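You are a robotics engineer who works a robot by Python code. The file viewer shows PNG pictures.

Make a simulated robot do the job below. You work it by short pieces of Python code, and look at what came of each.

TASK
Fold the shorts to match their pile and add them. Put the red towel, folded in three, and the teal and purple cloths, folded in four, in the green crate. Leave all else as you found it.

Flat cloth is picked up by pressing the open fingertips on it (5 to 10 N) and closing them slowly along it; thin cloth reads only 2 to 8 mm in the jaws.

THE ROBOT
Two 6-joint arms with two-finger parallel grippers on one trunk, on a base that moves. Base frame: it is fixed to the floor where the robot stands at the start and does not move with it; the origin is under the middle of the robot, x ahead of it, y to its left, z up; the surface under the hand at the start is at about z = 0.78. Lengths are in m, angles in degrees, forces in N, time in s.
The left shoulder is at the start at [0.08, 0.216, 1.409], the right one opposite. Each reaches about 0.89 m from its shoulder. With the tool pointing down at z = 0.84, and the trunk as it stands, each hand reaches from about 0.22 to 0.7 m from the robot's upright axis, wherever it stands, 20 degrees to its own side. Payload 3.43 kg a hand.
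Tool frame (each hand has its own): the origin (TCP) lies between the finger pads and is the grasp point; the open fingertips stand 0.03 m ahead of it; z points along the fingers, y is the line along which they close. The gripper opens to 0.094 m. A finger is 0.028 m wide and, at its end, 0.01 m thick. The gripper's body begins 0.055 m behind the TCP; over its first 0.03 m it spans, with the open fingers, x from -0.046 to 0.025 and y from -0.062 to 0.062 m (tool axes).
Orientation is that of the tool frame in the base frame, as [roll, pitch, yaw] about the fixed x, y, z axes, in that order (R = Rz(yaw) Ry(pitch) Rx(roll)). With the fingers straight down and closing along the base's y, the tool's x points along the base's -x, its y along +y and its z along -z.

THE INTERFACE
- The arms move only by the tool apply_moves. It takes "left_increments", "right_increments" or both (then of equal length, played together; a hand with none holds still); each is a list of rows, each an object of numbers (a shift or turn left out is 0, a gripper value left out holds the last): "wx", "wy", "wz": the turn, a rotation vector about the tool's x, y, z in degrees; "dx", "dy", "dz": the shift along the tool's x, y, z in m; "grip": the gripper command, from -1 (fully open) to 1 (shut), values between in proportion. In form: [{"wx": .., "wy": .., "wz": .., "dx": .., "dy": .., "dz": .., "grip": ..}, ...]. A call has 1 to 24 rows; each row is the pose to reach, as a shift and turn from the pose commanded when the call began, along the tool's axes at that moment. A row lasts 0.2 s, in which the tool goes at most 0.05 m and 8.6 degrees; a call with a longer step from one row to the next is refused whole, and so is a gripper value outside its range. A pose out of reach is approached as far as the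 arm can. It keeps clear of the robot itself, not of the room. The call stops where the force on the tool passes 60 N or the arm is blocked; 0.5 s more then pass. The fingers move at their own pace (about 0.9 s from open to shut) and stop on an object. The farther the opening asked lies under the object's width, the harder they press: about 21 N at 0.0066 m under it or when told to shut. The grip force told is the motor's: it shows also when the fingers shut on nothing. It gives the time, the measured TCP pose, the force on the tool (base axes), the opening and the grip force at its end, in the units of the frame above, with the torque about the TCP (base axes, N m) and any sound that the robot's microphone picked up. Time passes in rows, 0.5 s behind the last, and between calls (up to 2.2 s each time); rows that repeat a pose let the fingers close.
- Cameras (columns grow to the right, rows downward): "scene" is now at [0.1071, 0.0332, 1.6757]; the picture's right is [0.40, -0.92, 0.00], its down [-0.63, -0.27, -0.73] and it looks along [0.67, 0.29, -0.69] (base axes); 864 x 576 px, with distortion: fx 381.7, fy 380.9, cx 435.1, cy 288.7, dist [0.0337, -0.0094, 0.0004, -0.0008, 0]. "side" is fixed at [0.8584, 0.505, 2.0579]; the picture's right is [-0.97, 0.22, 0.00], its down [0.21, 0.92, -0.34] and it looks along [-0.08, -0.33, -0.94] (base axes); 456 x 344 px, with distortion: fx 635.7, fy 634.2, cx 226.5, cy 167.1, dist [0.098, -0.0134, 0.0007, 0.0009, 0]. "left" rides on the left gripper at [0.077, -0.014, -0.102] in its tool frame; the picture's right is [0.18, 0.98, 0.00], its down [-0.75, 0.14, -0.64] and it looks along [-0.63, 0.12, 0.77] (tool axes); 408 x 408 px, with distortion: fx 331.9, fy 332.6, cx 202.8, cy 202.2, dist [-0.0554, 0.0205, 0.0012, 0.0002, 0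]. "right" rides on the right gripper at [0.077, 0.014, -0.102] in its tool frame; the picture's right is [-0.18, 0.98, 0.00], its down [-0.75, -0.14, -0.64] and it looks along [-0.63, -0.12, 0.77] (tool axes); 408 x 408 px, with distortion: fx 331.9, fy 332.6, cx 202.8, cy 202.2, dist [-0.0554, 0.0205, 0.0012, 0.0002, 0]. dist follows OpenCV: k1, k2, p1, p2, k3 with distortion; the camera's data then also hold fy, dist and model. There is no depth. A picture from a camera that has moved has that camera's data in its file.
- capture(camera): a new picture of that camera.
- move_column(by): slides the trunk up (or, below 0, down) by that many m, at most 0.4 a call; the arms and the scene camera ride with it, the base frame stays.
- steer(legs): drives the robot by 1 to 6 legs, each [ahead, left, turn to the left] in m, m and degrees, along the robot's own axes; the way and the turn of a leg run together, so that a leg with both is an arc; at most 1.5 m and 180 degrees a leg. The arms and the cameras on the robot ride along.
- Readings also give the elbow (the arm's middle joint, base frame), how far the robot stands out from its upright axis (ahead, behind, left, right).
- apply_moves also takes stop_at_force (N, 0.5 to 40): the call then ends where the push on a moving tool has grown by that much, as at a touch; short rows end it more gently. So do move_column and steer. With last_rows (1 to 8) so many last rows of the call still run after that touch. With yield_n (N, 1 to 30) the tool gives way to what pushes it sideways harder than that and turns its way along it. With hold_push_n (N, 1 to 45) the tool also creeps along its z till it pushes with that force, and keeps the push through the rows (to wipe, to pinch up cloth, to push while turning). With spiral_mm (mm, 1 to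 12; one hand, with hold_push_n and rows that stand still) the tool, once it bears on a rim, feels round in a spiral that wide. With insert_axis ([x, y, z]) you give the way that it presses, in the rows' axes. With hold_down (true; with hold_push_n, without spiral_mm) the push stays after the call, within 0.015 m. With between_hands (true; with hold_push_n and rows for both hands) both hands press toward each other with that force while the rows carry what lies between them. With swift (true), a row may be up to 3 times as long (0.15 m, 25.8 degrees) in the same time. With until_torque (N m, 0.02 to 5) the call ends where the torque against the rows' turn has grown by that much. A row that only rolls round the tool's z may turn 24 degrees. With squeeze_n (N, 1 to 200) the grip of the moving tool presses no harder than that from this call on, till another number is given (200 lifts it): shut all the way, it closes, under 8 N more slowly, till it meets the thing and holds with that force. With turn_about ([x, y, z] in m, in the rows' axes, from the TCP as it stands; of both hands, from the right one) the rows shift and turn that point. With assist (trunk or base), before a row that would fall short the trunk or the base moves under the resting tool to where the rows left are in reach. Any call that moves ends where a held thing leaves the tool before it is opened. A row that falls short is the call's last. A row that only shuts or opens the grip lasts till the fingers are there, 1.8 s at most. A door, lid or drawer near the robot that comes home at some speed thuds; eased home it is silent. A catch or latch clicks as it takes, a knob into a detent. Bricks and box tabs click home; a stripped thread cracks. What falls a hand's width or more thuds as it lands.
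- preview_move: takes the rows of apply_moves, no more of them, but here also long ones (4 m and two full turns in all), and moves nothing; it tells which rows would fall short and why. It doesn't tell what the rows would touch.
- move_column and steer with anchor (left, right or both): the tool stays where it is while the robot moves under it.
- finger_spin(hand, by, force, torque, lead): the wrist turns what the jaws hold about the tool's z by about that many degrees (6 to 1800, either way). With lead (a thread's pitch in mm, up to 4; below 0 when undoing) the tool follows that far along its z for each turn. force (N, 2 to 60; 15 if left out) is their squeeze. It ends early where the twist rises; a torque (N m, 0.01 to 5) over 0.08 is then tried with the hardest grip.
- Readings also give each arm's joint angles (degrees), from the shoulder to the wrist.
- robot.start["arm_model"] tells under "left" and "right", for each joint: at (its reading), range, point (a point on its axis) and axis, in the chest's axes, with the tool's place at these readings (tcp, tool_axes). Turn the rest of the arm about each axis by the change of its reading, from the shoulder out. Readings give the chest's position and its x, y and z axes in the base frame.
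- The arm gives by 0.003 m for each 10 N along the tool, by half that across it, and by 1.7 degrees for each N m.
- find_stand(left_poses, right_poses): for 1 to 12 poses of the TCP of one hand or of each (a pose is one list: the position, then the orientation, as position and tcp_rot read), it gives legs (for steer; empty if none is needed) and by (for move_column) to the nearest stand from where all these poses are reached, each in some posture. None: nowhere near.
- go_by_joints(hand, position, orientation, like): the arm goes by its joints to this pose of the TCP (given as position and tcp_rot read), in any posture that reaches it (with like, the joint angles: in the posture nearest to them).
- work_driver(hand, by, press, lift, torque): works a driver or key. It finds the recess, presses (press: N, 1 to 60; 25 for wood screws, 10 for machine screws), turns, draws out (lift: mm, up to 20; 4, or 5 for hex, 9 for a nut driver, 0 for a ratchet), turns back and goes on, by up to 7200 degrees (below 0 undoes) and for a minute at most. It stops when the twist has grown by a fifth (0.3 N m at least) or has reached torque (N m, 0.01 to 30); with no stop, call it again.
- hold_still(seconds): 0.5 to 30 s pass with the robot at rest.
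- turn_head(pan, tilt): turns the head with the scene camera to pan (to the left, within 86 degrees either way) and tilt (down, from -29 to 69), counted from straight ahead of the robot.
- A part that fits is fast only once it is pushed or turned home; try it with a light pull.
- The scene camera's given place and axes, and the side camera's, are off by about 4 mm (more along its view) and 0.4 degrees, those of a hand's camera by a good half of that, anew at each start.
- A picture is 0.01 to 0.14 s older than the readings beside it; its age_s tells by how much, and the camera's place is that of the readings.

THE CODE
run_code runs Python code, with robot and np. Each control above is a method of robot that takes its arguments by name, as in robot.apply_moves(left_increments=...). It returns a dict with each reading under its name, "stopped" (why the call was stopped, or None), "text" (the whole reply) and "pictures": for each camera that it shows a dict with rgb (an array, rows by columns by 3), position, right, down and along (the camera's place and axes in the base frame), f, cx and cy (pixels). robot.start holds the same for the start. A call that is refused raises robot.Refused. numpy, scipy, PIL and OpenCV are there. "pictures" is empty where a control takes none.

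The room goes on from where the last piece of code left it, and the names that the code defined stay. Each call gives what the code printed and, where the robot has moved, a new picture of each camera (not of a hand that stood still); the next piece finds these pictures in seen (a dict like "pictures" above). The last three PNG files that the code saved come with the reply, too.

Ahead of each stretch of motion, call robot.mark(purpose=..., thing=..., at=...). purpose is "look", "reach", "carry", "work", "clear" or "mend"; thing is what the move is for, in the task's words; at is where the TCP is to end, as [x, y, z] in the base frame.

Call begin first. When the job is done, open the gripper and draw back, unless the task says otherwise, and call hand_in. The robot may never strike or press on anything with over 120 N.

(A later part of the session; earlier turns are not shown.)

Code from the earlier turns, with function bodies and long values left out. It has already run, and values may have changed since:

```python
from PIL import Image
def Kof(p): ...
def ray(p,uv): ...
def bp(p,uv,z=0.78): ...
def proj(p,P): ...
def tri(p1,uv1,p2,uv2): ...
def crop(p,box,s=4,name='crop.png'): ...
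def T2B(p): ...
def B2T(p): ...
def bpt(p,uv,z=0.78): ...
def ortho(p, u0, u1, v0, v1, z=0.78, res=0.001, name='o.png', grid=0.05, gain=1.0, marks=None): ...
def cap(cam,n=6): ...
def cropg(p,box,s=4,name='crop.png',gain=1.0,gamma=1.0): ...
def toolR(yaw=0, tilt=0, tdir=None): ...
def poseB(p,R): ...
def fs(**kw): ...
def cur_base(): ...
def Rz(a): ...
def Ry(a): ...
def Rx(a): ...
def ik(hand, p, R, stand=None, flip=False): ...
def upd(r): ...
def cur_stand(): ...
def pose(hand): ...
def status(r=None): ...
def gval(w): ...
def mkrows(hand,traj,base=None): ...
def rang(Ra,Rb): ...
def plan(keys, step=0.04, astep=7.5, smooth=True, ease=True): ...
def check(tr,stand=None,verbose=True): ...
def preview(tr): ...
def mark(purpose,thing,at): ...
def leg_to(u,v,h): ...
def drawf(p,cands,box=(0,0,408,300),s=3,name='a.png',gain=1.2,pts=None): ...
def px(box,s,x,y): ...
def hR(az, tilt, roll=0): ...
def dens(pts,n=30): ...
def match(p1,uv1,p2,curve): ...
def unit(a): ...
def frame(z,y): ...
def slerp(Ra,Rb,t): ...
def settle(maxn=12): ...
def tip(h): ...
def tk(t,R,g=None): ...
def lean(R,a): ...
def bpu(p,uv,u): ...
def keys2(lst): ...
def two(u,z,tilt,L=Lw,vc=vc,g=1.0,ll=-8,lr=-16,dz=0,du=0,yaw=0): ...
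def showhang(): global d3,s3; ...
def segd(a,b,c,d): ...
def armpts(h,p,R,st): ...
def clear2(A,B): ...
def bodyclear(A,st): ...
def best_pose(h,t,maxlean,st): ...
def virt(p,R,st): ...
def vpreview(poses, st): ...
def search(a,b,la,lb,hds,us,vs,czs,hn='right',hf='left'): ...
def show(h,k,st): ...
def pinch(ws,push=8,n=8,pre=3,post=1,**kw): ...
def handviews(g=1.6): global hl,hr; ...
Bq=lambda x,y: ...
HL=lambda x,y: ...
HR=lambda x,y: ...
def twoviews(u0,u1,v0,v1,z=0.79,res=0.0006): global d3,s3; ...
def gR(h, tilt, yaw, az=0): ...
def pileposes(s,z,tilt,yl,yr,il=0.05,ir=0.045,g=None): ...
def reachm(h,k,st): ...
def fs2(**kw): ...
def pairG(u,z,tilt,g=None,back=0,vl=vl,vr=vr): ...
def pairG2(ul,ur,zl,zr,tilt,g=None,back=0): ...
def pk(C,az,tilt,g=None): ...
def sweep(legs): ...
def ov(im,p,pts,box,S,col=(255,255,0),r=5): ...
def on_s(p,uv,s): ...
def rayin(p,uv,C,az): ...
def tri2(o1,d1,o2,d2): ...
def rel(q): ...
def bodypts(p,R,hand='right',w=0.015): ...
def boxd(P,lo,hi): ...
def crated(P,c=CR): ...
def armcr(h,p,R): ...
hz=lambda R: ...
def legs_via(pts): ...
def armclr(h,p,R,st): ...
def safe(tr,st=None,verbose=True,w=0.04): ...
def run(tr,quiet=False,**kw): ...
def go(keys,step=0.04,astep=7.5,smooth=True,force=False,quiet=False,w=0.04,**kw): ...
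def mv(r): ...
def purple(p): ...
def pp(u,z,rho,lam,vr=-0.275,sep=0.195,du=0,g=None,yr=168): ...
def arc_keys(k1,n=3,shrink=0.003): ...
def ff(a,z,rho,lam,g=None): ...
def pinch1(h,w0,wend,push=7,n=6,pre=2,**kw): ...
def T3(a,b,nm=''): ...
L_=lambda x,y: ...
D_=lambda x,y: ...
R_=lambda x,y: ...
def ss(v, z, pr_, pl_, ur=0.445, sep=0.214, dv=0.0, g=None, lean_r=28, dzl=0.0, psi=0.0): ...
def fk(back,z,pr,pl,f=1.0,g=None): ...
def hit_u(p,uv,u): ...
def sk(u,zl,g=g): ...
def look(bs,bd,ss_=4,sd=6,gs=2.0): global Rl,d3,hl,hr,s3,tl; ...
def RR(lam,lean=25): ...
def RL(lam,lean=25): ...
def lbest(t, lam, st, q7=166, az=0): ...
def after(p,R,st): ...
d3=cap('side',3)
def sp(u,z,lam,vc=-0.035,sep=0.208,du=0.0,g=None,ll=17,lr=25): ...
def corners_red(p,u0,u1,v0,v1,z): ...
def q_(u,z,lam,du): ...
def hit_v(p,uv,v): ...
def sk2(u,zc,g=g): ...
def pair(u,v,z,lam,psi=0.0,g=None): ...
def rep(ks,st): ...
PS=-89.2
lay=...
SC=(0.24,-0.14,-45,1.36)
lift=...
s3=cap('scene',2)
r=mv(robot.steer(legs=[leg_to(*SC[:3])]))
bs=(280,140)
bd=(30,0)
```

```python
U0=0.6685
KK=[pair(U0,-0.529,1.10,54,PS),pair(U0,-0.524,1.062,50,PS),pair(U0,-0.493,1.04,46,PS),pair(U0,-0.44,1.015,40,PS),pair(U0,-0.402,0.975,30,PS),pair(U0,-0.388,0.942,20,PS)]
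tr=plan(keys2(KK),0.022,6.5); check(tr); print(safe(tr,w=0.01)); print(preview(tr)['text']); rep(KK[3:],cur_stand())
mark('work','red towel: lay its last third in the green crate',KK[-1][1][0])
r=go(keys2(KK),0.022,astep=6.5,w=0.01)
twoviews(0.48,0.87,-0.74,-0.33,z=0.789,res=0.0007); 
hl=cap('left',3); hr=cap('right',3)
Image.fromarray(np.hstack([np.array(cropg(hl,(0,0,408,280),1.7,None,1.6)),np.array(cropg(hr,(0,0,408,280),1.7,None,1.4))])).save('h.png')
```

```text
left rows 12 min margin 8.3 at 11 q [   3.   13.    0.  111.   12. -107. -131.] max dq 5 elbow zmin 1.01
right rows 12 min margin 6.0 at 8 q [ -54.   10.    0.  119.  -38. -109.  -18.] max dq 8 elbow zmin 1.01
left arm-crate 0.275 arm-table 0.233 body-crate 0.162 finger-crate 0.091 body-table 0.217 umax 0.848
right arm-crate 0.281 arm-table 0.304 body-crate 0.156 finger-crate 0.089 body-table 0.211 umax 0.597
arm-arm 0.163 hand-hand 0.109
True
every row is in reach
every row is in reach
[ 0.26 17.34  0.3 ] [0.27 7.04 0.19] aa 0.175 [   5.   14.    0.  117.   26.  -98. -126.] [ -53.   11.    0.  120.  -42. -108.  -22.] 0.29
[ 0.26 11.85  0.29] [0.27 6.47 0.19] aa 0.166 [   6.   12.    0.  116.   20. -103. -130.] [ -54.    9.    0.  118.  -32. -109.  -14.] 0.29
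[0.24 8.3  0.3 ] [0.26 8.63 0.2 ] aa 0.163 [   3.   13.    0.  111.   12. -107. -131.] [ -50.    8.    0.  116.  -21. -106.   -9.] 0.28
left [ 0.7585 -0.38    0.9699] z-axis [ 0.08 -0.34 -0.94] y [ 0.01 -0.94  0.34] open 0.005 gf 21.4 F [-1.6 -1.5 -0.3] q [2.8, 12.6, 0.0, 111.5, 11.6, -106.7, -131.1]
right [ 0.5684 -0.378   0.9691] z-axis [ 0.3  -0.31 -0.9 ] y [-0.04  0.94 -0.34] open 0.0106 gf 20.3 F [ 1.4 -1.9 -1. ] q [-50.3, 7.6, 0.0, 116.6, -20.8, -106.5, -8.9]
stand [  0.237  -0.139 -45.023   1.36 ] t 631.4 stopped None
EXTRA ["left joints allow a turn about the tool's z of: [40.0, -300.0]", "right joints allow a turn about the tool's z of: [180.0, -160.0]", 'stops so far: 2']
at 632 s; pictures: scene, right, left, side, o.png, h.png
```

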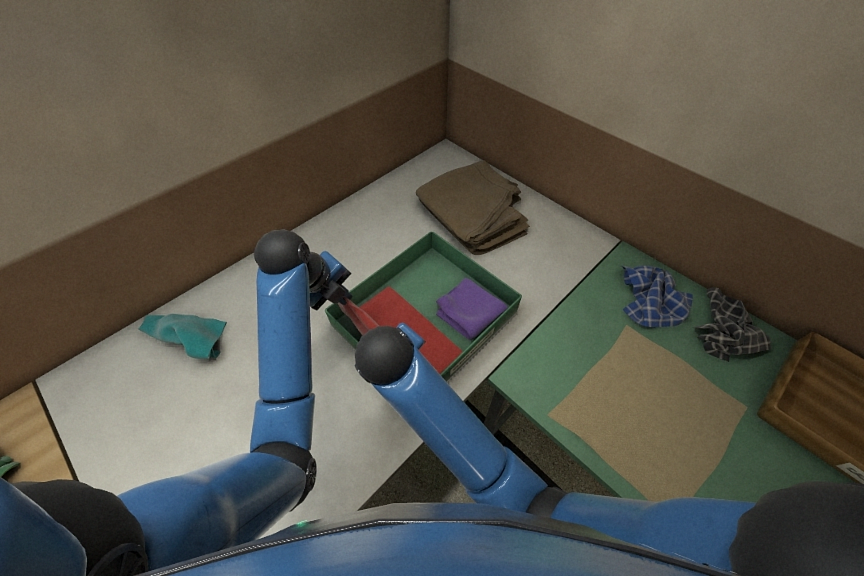

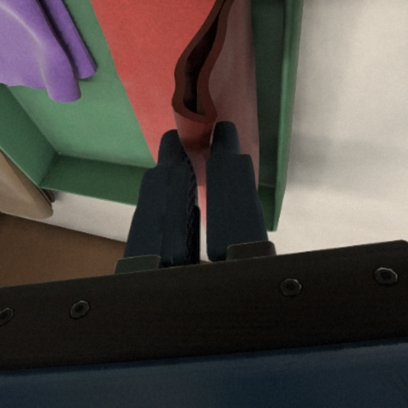

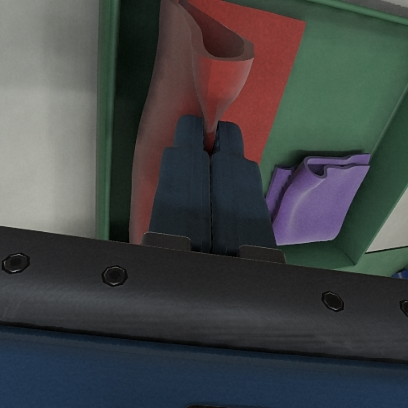

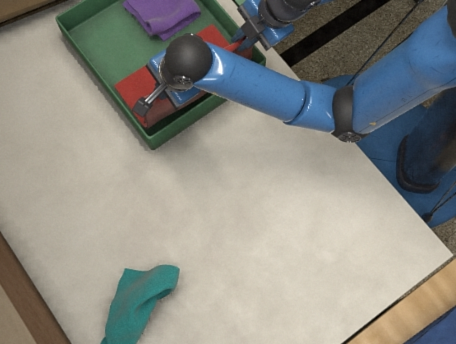

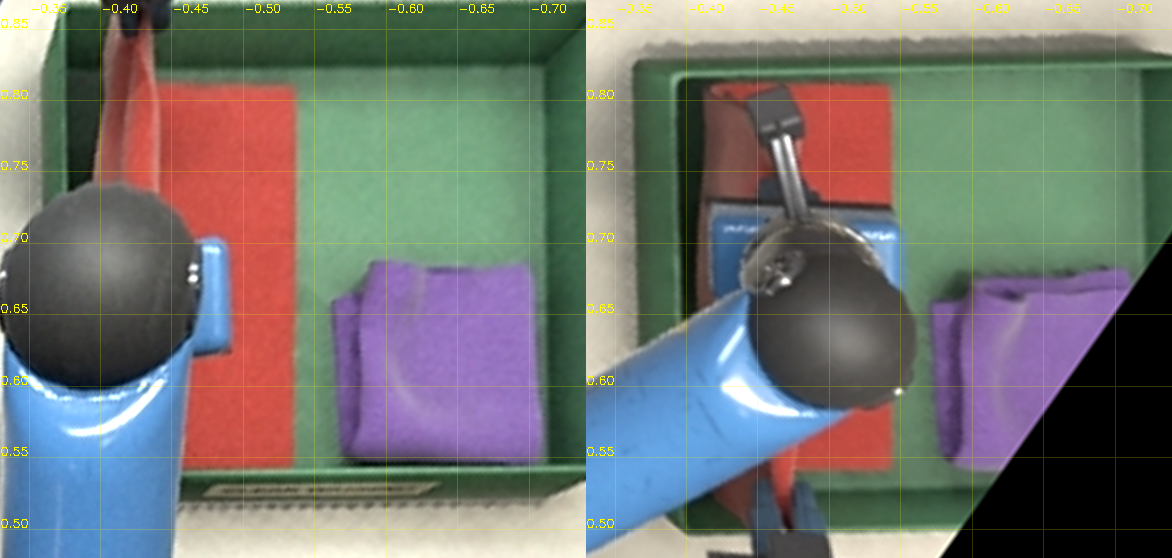

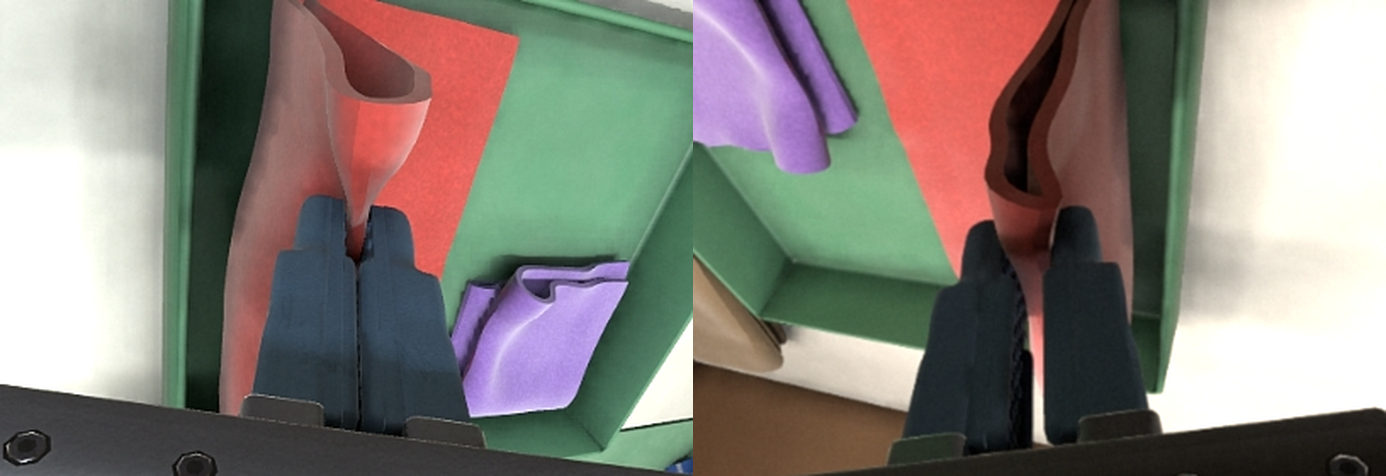

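```python
print(bpt(hl,(517/1.7,38/1.7),0.789).round(4),bpt(hl,(445/1.7,270/1.7),0.789).round(4),bpt(hr,((848-693)/1.7,2),0.789).round(4),bpt(hr,((955-693)/1.7,275/1.7),0.789).round(4))
KK=[pair(U0,-0.394,0.915,13,PS),pair(U0,-0.428,0.90,7,PS),pair(U0,-0.472,0.872,2,PS),pair(U0,-0.509,0.835,-3,PS),pair(U0,-0.524,0.812,-5,PS)]
tr=plan(keys2(KK),0.018,6.5); check(tr); print(safe(tr,w=0.01)); print(preview(tr)['text']); rep(KK[-2:],cur_stand())
mark('work','red towel: second fold, in the green crate',KK[-1][1][0])
r=go(keys2(KK),0.018,astep=6.5,w=0.01)
twoviews(0.48,0.87,-0.74,-0.33,z=0.795,res=0.0007); 
hl=cap('left',4); hr=cap('right',4)
cropg(hl,(0,0,408,280),2.8,'a.png',1.9); cropg(hr,(0,0,408,280),2.8,'b.png',1.9)
```

```text
[ 0.8094 -0.5375  0.789 ] [ 0.6682 -0.541   0.789 ] [ 0.591  -0.5347  0.789 ] [ 0.8079 -0.5373  0.789 ]
left rows 12 min margin 8.0 at 1 q [  -0.   15.    0.  105.    6. -107. -131.] max dq 10 elbow zmin 1.02
right rows 12 min margin 10.2 at 0 q [ -49.    7.    0.  116.  -18. -105.   -8.] max dq 6 elbow zmin 1.00
left arm-crate 0.216 arm-table 0.236 body-crate 0.065 finger-crate 0.050 body-table 0.107 umax 0.849
right arm-crate 0.191 arm-table 0.251 body-crate 0.036 finger-crate 0.030 body-table 0.100 umax 0.598
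arm-arm 0.164 hand-hand 0.109
True
every row is in reach
every row is in reach
[ 0.05 21.99  0.36] [ 0.18 23.19  0.25] aa 0.190 [ -13.   37.    0.   56.   -5.  -93. -121.] [-20.   9.   0.  97.  10. -92. -25.] 0.21
[2.000e-02 2.956e+01 3.700e-01] [ 0.15 26.32  0.26] aa 0.190 [ -14.   43.    0.   40.   -6.  -85. -119.] [-17.  10.   0.  92.  13. -89. -28.] 0.19
left [ 0.7574 -0.528   0.8412] z-axis [ 0.07  0.09 -0.99] y [ 0.01 -1.   -0.09] open 0.005 gf 20.9 F [-1.8  1.5 -1.7] q [-14.3, 43.0, 0.0, 40.1, -5.9, -85.5, -119.4]
right [ 0.568  -0.5261  0.8409] z-axis [ 0.29  0.09 -0.95] y [-0.03  1.    0.08] open 0.0063 gf 11.3 F [-0.9 -0.1 -0.5] q [-16.8, 9.8, 0.0, 91.6, 12.7, -88.6, -28.2]
stand [  0.236  -0.139 -45.023   1.36 ] t 635.3 stopped None
EXTRA ["left joints allow a turn about the tool's z of: [50.0, -290.0]", "right joints allow a turn about the tool's z of: [200.0, -140.0]", 'stops so far: 2']
at 635 s; pictures: scene, right, left, side, o.png, a.png, b.png
```

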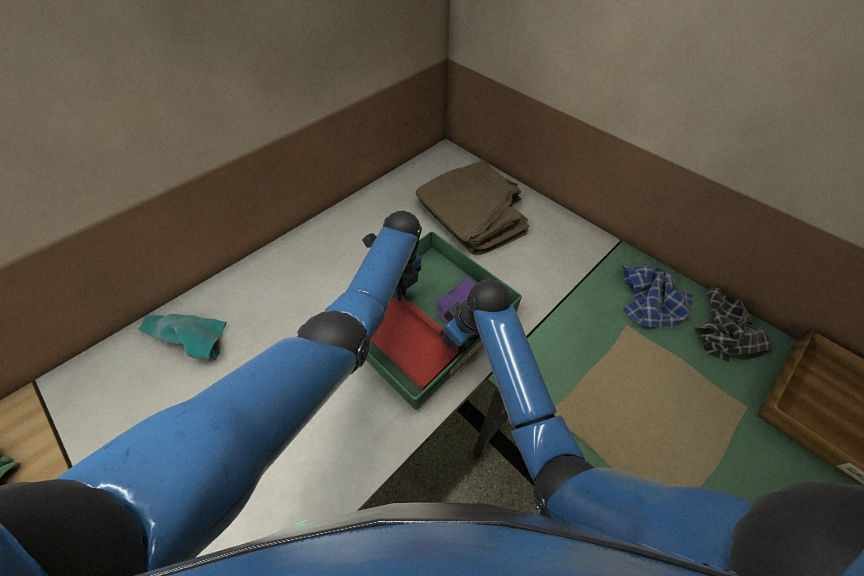

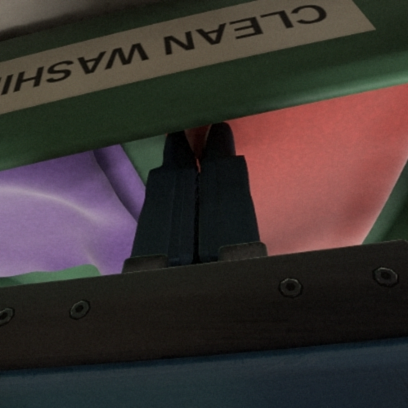

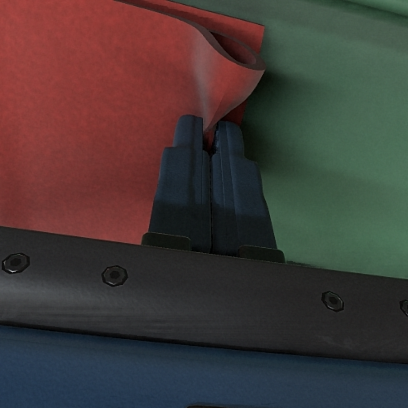

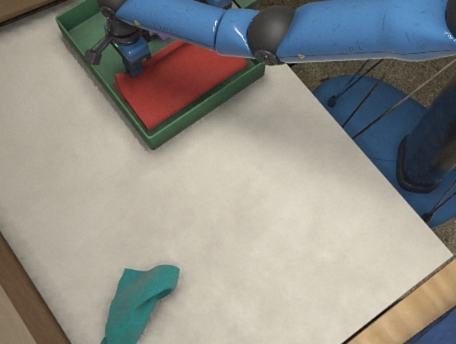

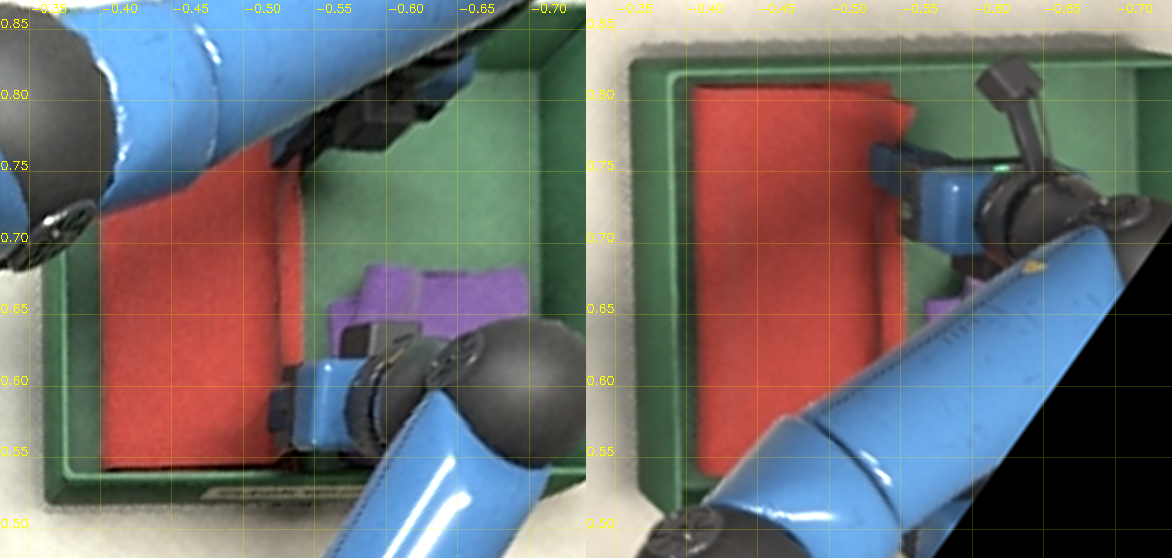

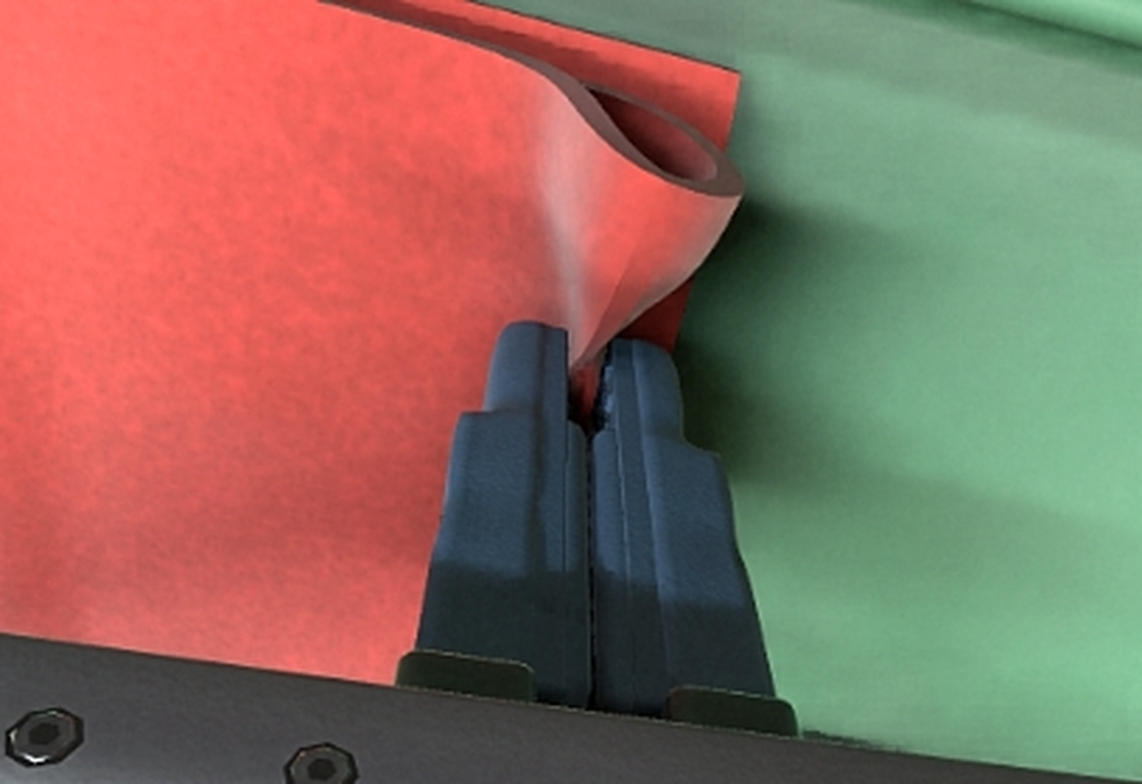

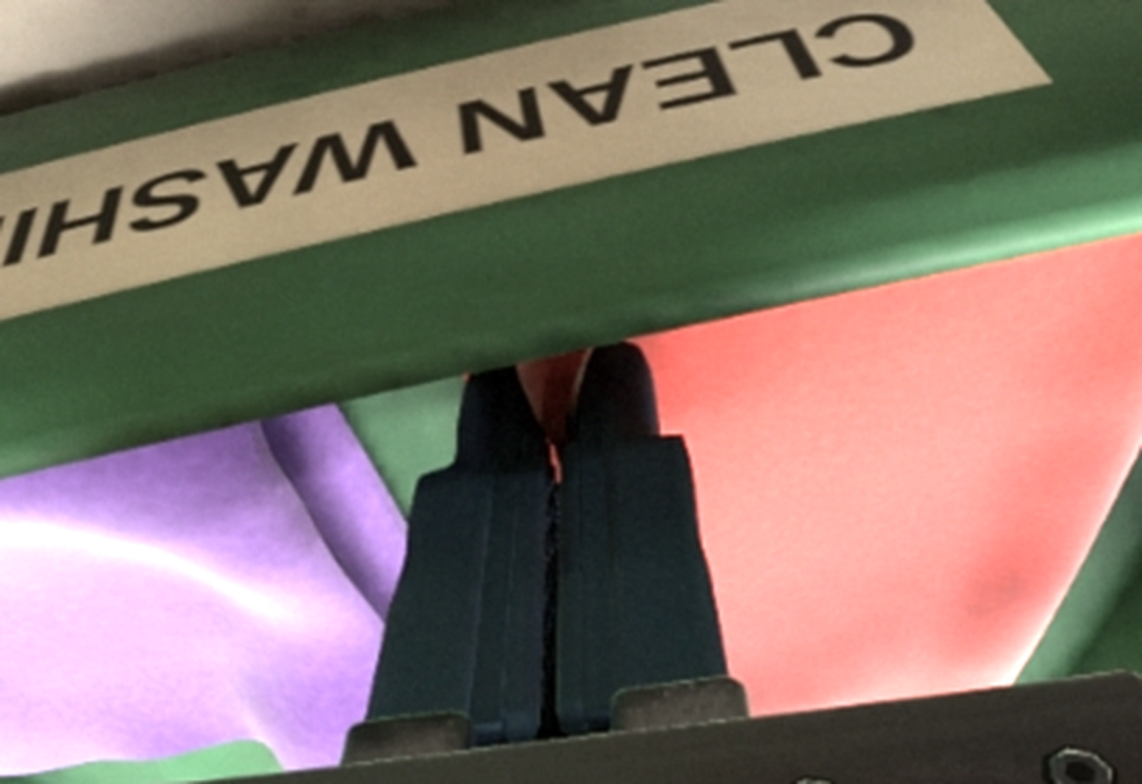

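```python
g=gval(0.046)
mark('clear','red towel',pair(U0,-0.526,0.89,10,PS)[1][0])
r=mv(robot.apply_moves(left_increments=[dict(grip=g)]*2,right_increments=[dict(grip=g)]*2))
k1=pair(U0,-0.527,0.84,-2,PS,g); k2=pair(U0,-0.515,0.89,8,PS,g)
K={'left':[k1[0],k2[0],tk((0.80,-0.40,0.94),Rz(-60)@hR(0,18,-90),g),tk((0.88,-0.26,0.93),hR(-10,15,-120),g)],
   'right':[k1[1],k2[1],tk((0.585,-0.45,0.94),hR(-10,30,20),g),tk((0.60,-0.38,0.96),hR(20,50,0),g)]}
tr=plan(K,0.035,7); check(tr); print(safe(tr,w=0.046)); print(preview(tr)['text']); rep(list(zip(K['left'],K['right'])),cur_stand())
s3=cap('scene',5); d3=cap('side',5)
cropg(s3,(125,295,245,375),9,'a.png',1.5); cropg(d3,(90,245,200,344),9,'b.png',1.3)
```

```text
left rows 12 min margin 7.2 at 9 q [  11.   16.    0.  107.   -2. -108. -103.] max dq 16 elbow zmin 1.02
right rows 12 min margin 17.6 at 3 q [-26.   7.   0. 112.   0. -97. -24.] max dq 7 elbow zmin 1.00
left arm-crate 0.234 arm-table 0.242 body-crate 0.082 finger-crate 0.049 body-table 0.128 umax 0.920
right arm-crate 0.209 arm-table 0.264 body-crate 0.057 finger-crate 0.033 body-table 0.121 umax 0.620
arm-arm 0.190 hand-hand 0.110
True
every row is in reach
every row is in reach
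[ 0.04 23.96  0.36] [ 0.18 22.68  0.25] aa 0.190 [ -14.   39.    0.   52.   -5.  -91. -120.] [-18.  10.   0.  97.  10. -92. -27.] 0.22
[ 0.1  17.51  0.34] [ 0.22 17.82  0.24] aa 0.190 [ -11.   31.    0.   76.    1.  -97. -123.] [-24.   8.   0. 108.  -1. -97. -24.] 0.25
[ 0.21 10.22  0.31] [ 0.28 21.66  0.23] aa 0.232 [   2.   17.    0.  105.    5. -105. -105.] [-31.   2.   0. 121.   2. -93. -23.] 0.27
[0.21 7.89 0.33] [ 0.29 24.44  0.23] aa 0.259 [  16.   16.    0.  105.   -5. -107. -103.] [-27.  -5.   0. 123.  29. -76. -34.] 0.28
at 636 s; pictures: scene, right, left, side, a.png, b.png
```

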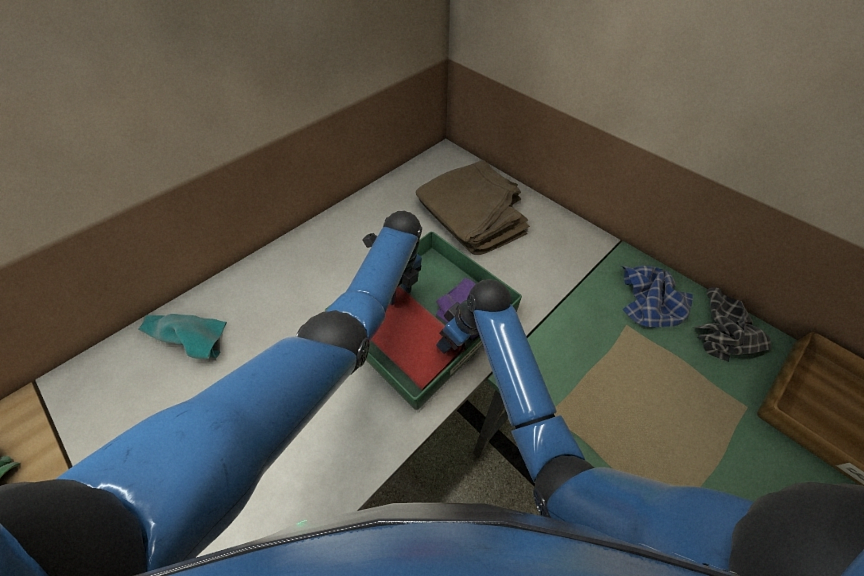

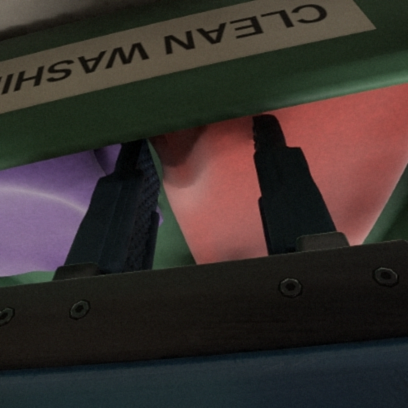

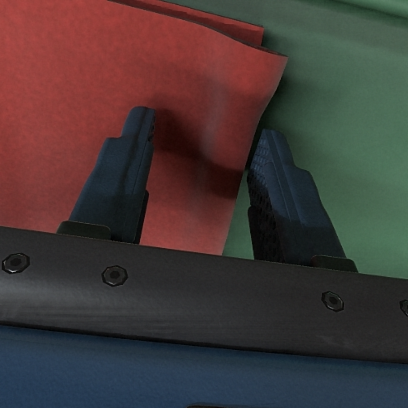

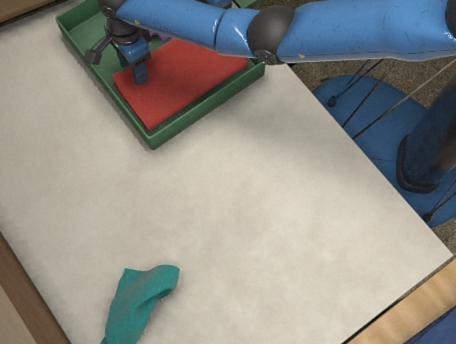

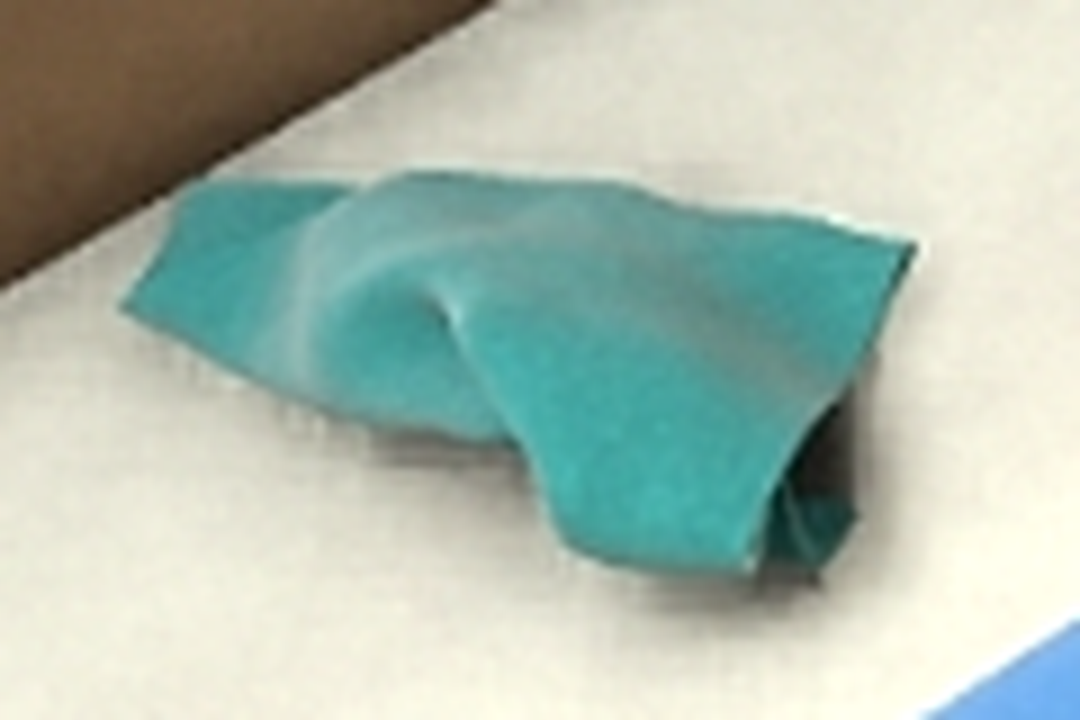

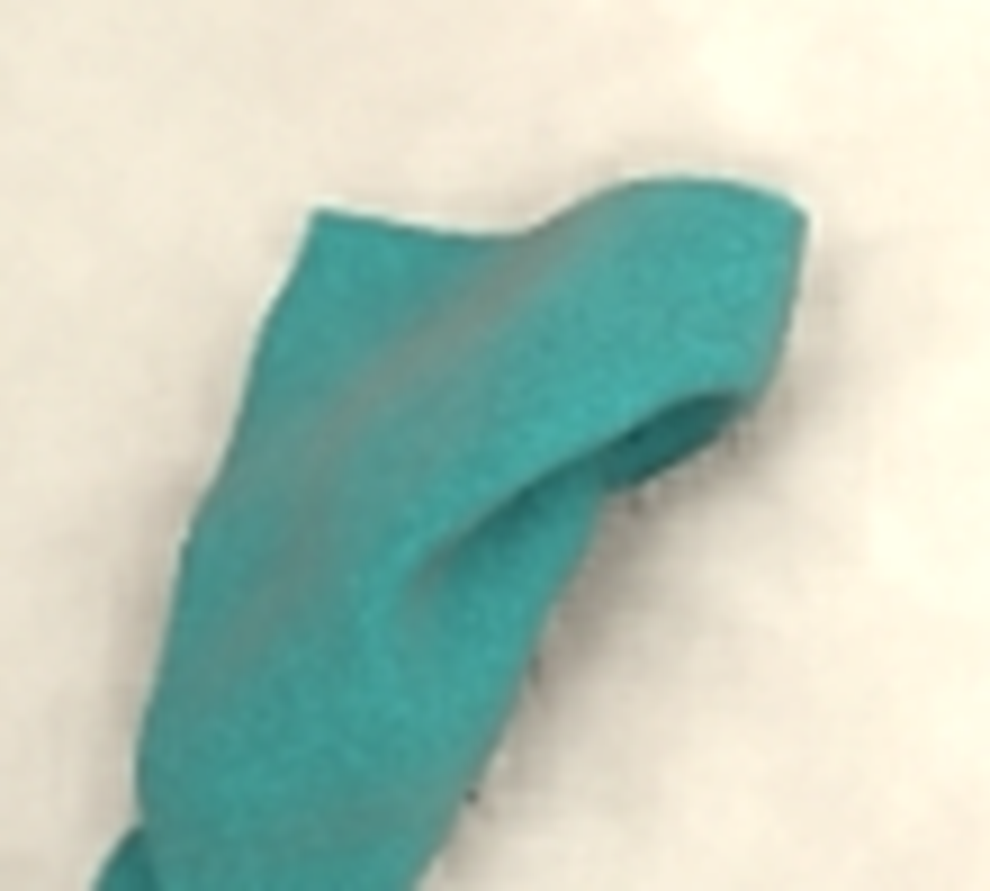

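```python
bs=(125,295); bd=(90,245)
Tc=T3((s3,px(bs,9,917,243)),(d3,px(bd,9,314,209)),'corner'); print(bpt(s3,px(bs,9,917,243),0.783),bpt(d3,px(bd,9,314,209),0.783))
T3((s3,px(bs,9,750,570)),(d3,px(bd,9,808,218)),'top end')
cur=dens([px(bd,9,*q) for q in [(314,209),(420,226),(510,235),(580,200),(660,178),(750,185),(808,218)]])
for q in [(900,280),(880,320),(850,375),(820,412),(795,450),(770,505)]: print(q,match(s3,px(bs,9,*q),d3,cur))
cur=dens([px(bd,9,*q) for q in [(314,209),(265,325),(230,450),(185,545),(160,680),(137,760)]])
for q in [(860,232),(800,215),(700,208),(620,183)]: print('far edge',q,match(s3,px(bs,9,*q),d3,cur))
st=cur_stand()
for ro in (-90,90):
    for t in [(0.94,-0.19,0.83),(0.98,-0.125,0.80),(1.008,-0.155,0.80)]:
        k=tk(t,hR(48,55,ro)); a=reachm('left',k,st); print(ro,t,round(a[0],3),round(a[1],1),ik('left',k[0],k[1])[0].round(0),np.round(armclr('left',k[0],k[1],st),3))
```

```text
corner [ 1.0111 -0.1849  0.7843] 0.0014 in left tip frame [ 0.2661 -0.4932 -0.0806]
[ 1.01190628 -0.1842566   0.783     ] [ 1.01138674 -0.18590732  0.783     ]
top end [ 0.925  -0.1122  0.8176] 0.0012 in left tip frame [ 0.1873 -0.5039 -0.1671]
(900, 280) [([1.002, -0.176, 0.786], np.float64(0.0007))]
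(880, 320) [([0.993, -0.166, 0.788], np.float64(0.0005))]
(850, 375) [([0.978, -0.153, 0.793], np.float64(0.0001))]
(820, 412) [([0.957, -0.144, 0.813], np.float64(0.0002))]
(795, 450) [([0.944, -0.135, 0.823], np.float64(0.0004))]
(770, 505) [([0.932, -0.124, 0.826], np.float64(0.0003))]
far edge (860, 232) [([1.028, -0.175, 0.781], np.float64(0.0001))]
far edge (800, 215) [([1.036, -0.167, 0.791], np.float64(0.0002))]
far edge (700, 208) [([1.056, -0.149, 0.792], np.float64(0.0))]
far edge (620, 183) [([1.068, -0.138, 0.803], np.float64(0.0))]
-90 (0.94, -0.19, 0.83) 0.071 30.9 [  7.  19.   0.  66. -55. -84.   2.] [0.123 0.185]
-90 (0.98, -0.125, 0.8) 0.054 42.0 [ 16.  20.   0.  59. -57. -73.   2.] [0.13  0.155]
-90 (1.008, -0.155, 0.8) 0.024 41.8 [ 15.  29.   0.  44. -58. -71.   8.] [0.12  0.155]
90 (0.94, -0.19, 0.83) 0.071 -5.8 [   7.   19.    0.   66.  -55.  -84. -178.] [0.123 0.185]
90 (0.98, -0.125, 0.8) 0.054 -6.0 [  16.   20.    0.   59.  -57.  -73. -178.] [0.13  0.155]
90 (1.008, -0.155, 0.8) 0.024 -0.2 [  15.   29.    0.   44.  -58.  -71. -172.] [0.12  0.155]
at 636 s; pictures: none, as the robot has not moved
```

```python
g3=gval(0.036); Rt=hR(42,54,-90)
K={'left':[k1[0],k2[0],tk((0.82,-0.39,0.925),hR(-25,18,-90),g3),tk((0.90,-0.25,0.875),hR(25,42,-90),g3),tk((0.925,-0.195,0.832),Rt,g3)],
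   'right':[k1[1],k2[1],tk((0.585,-0.47,0.93),hR(-15,26,15),g),tk((0.595,-0.41,0.95),hR(5,42,5),g),tk((0.60,-0.38,0.955),hR(15,52,0),g)]}
tr=plan(K,0.035,7.5); check(tr); print(safe(tr,w=0.046)); print(preview(tr)['text']); rep(list(zip(K['left'],K['right'])),cur_stand())
mark('reach','teal cloth: its free corner',K['left'][-1][0])
r=go(K,0.035,astep=7.5,w=0.046)
twoviews(0.48,0.87,-0.74,-0.33,z=0.797,res=0.0007)
hl=cap('left',5); cropg(hl,(0,0,408,280),3,'a.png',1.5)
```

```text
left rows 21 min margin 12.8 at 8 q [  -4.   20.    0.   98.   -5. -102.  -82.] max dq 18 elbow zmin 1.01
right rows 21 min margin 16.6 at 4 q [-26.   8.   0. 112.  -0. -98. -21.] max dq 8 elbow zmin 1.00
left arm-crate 0.131 arm-table 0.190 body-crate 0.039 finger-crate 0.049 body-table 0.052 umax 0.949
right arm-crate 0.210 arm-table 0.265 body-crate 0.058 finger-crate 0.033 body-table 0.122 umax 0.617
arm-arm 0.182 hand-hand 0.097
True
every row is in reach
every row is in reach
[ 0.04 23.96  0.36] [ 0.18 22.68  0.25] aa 0.190 [ -14.   39.    0.   52.   -5.  -91. -120.] [-18.  10.   0.  97.  10. -92. -27.] 0.22
[ 0.1  17.51  0.34] [ 0.22 17.82  0.24] aa 0.190 [ -11.   31.    0.   76.    1.  -97. -123.] [-24.   8.   0. 108.  -1. -97. -24.] 0.25
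[ 0.19 12.98  0.31] [ 0.26 18.74  0.23] aa 0.236 [  -1.   18.    0.  101.   -6. -102.  -72.] [-30.   5.   0. 117.   0. -96. -15.] 0.26
[ 0.16 29.81  0.28] [ 0.3  23.08  0.23] aa 0.204 [  4.  10.   0.  94. -38. -85. -27.] [-31.  -4.   0. 124.  13. -80. -22.] 0.21
[ 0.1  32.91  0.3 ] [ 0.29 23.88  0.23] aa 0.182 [  5.  14.   0.  74. -54. -82.  -4.] [-29.  -8.   0. 123.  26. -70. -30.] 0.13
left [ 0.9082 -0.211   0.8491] z-axis [ 0.6   0.54 -0.59] y [0.44 0.39 0.81] open 0.0358 gf 0.1 F [-0.9 -0.3  1.2] q [5.6, 13.9, 0.0, 74.3, -53.8, -81.8, -3.6]
right [ 0.577  -0.3858  0.9742] z-axis [ 0.76  0.2  -0.62] y [-0.26  0.97 -0.  ] open 0.0463 gf 0.0 F [ 0.1 -1.3 -1.3] q [-29.1, -7.4, 0.0, 123.2, 25.5, -70.1, -29.8]
stand [  0.236  -0.139 -45.023   1.36 ] t 641.1 stopped None
EXTRA ["left joints allow a turn about the tool's z of: [160.0, -170.0]", "right joints allow a turn about the tool's z of: [200.0, -140.0]", 'stops so far: 2']
at 641 s; pictures: scene, right, left, side, o.png, a.png
```

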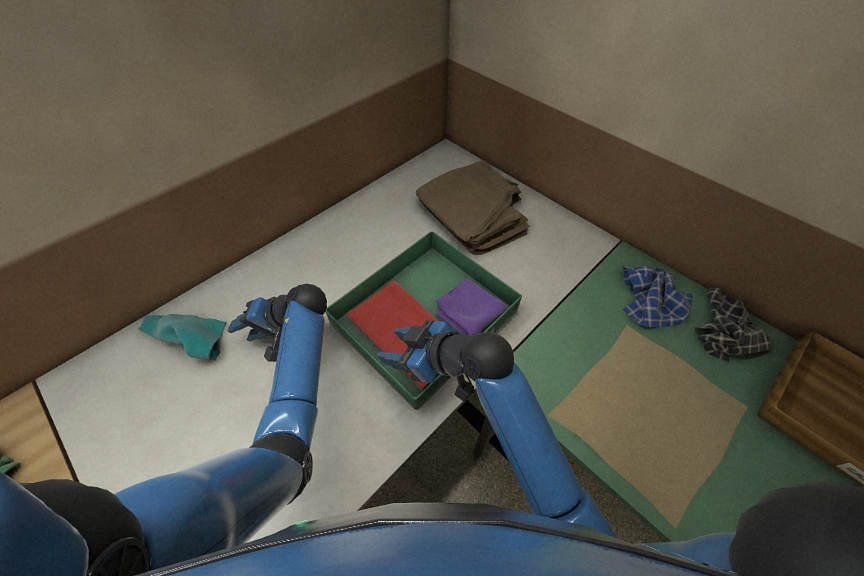

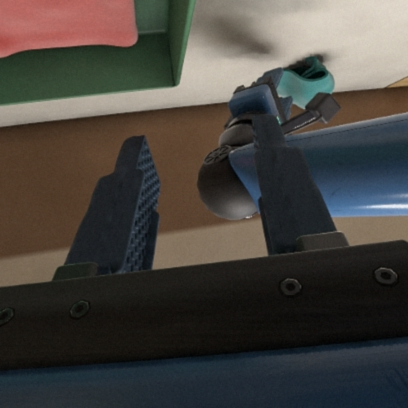

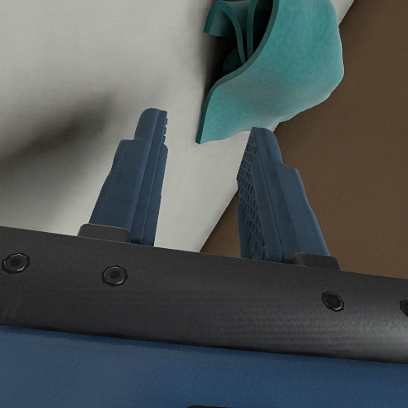

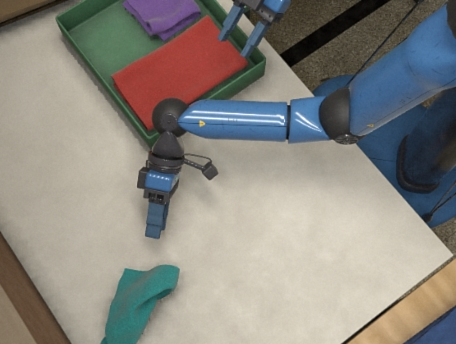

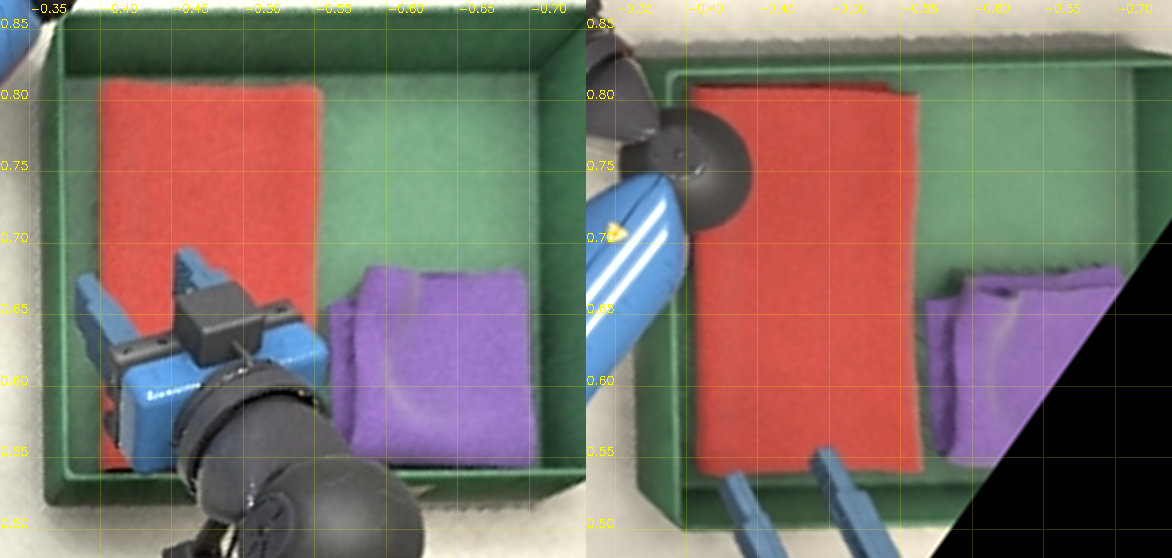

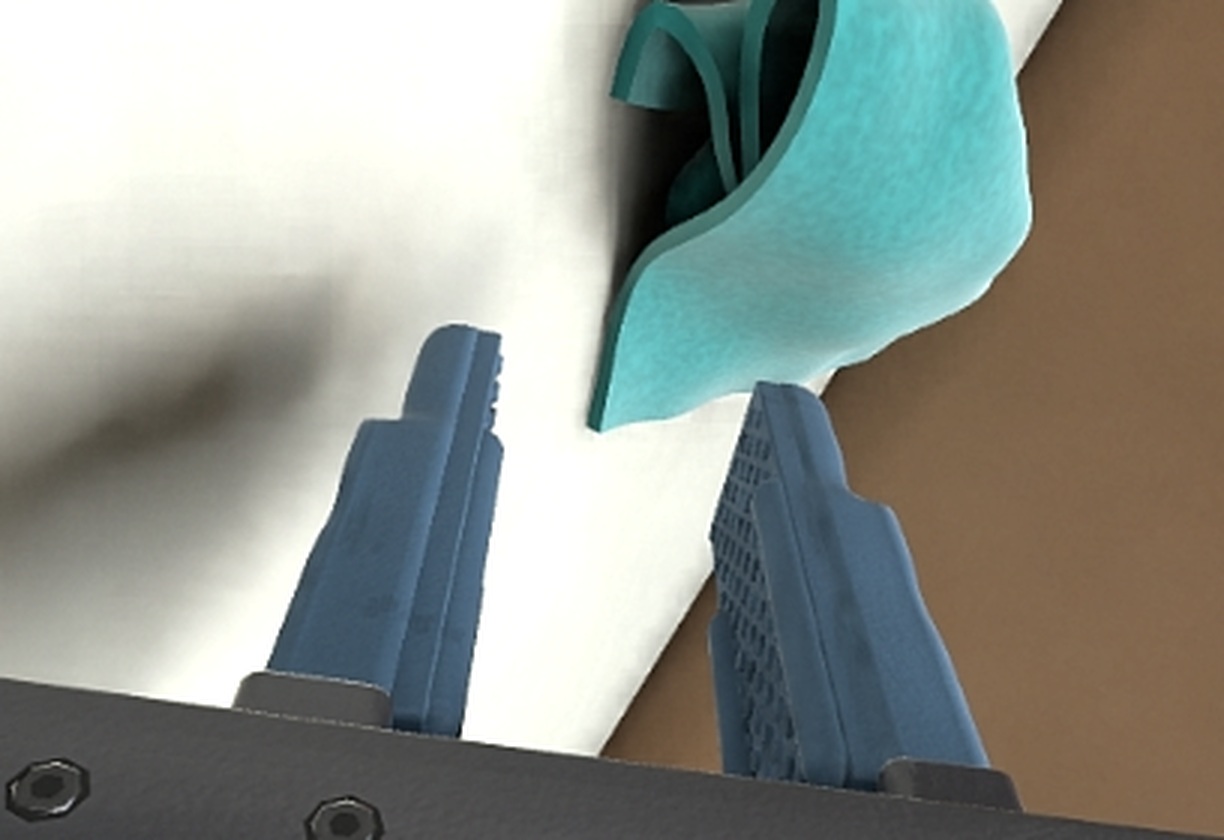

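```python
s3=cap('scene',5); d3=cap('side',5); Rl=pose('left')[1]; tl=tip('left')
T3((hl,(601/3,431/3)),(d3,px(bd,9,314,209)),'corner')
cur=dens([px(bd,9,*q) for q in [(314,209),(420,226),(510,235),(580,200),(660,178),(750,185),(808,218)]])
E=[]
for q in [(615,350),(632,290),(660,255),(720,222),(770,180),(815,95),(832,20)]:
    m=match(hl,(q[0]/3,q[1]/3),d3,cur); print(q,m)
print('tucked corner',bpt(hl,(612/3,97/3),0.781).round(4),bpt(hl,(672/3,110/3),0.781).round(4),'inner fold foot',bpt(hl,(668/3,205/3),0.781).round(4),bpt(hl,(668/3,205/3),0.787).round(4))
print('scene tucked',bpt(s3,px(bs,9,858,517),0.781).round(4),bpt(s3,px(bs,9,818,578),0.79).round(4))
def low(face,R,w):   # pose whose lower finger's inner tip edge is at 'face'
    y=R[:,1]*np.sign(R[2,1]); return np.array(face)+y*w/2-R[:,2]*0.03
Rt=hR(42,55,-90); w=0.036
f1=np.array([0.972,-0.131,0.7895]); f2=np.array([1.0125,-0.1555,0.7895])
drawf(hl,[(low(f1,Rt,w),Rt,w),(low(f2,Rt,w),Rt,w)],box=(150,0,370,180),s=5.5,name='a.png',gain=2.0)
```

```text
corner [ 1.0108 -0.1826  0.7885] 0.004 in left tip frame [-0.0472  0.0073  0.0828]
(615, 350) [([0.992, -0.166, 0.789], np.float64(0.0002))]
(632, 290) [([0.981, -0.155, 0.791], np.float64(0.0003))]
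(660, 255) [([0.968, -0.15, 0.8], np.float64(0.0002))]
(720, 222) [([0.956, -0.143, 0.813], np.float64(0.0003))]
(770, 180) [([0.946, -0.137, 0.822], np.float64(0.0002))]
(815, 95) [([0.935, -0.127, 0.827], np.float64(0.0003))]
(832, 20) [([0.928, -0.117, 0.825], np.float64(0.0))]
tucked corner [ 0.9513 -0.1306  0.781 ] [ 0.9721 -0.1179  0.781 ] inner fold foot [ 0.9921 -0.1292  0.781 ] [ 0.9817 -0.1336  0.787 ]
scene tucked [ 0.9478 -0.1333  0.781 ] [ 0.9321 -0.1189  0.79  ]
at 641 s; pictures: a.png
```

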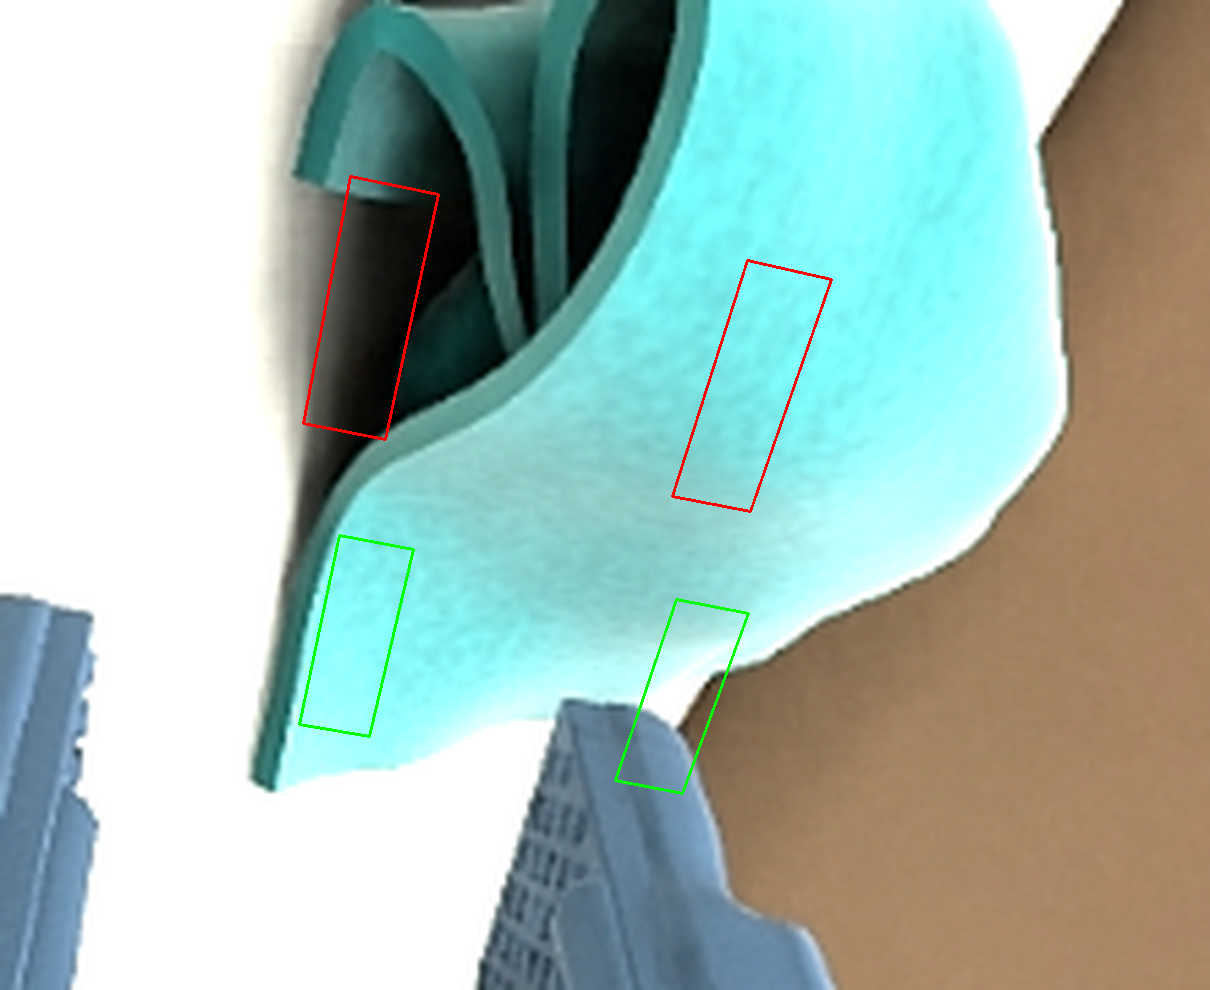

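```python
w=0.066; g=gval(w); Rt=hR(42,56,-90); n_=np.array([0.743,0.669,0])
def lf(p,z=0.790): return (low([p[0],p[1],z],Rt,w),Rt,g)
e0=np.array([0.960,-0.146,0])
K={'left':[lf(e0-0.032*n_,0.802),lf(e0-0.012*n_,0.7905),lf(e0+0.012*n_)]}
tr=plan(K,0.014); check(tr); print(safe(tr,w=w)); print(min(bodypts(p,R,'left',w)[-20:,2].min() for p,R,_ in tr['left']))
r=run(tr,quiet=True)
h1=cap('left',2)
K={'left':[lf((0.989,-0.144)),lf((1.008,-0.1585))]}
r=go(K,0.009,w=w)
hl=cap('left',4); s3=cap('scene',3); d3=cap('side',3)
cropg(h1,(0,0,408,280),2.5,'b.png',1.8); cropg(hl,(0,0,408,280),2.5,'a.png',1.8); cropg(d3,(90,235,200,334),8,'c.png',1.3)
```

```text
left rows 7 min margin 34.1 at 0 q [  7.  13.   0.  75. -54. -81.  -4.] max dq 3 elbow zmin 1.02
left arm-crate 0.132 arm-table 0.169 body-crate 0.047 finger-crate 0.100 body-table 0.033 umax 1.010
arm-arm 0.189 hand-hand 0.218
True
0.7817096242744497
left [ 1.0031 -0.1633  0.8341] z-axis [ 0.62  0.56 -0.56] y [0.42 0.37 0.83] open 0.0659 gf 0.2 F [-0.1  1.2  0. ] q [16.5, 25.0, 0.0, 53.6, -57.9, -67.6, -1.3]
right [ 0.5769 -0.3861  0.9739] z-axis [ 0.76  0.21 -0.62] y [-0.26  0.96 -0.  ] open 0.0463 gf 0.1 F [ 0.1 -1.3 -1.3] q [-29.0, -7.4, 0.0, 123.1, 25.6, -70.1, -29.8]
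stand [  0.236  -0.139 -45.023   1.36 ] t 644.4 stopped None
EXTRA ["left joints allow a turn about the tool's z of: [170.0, -170.0]", 'stops so far: 2']
at 644 s; pictures: scene, left, side, b.png, a.png, c.png
```

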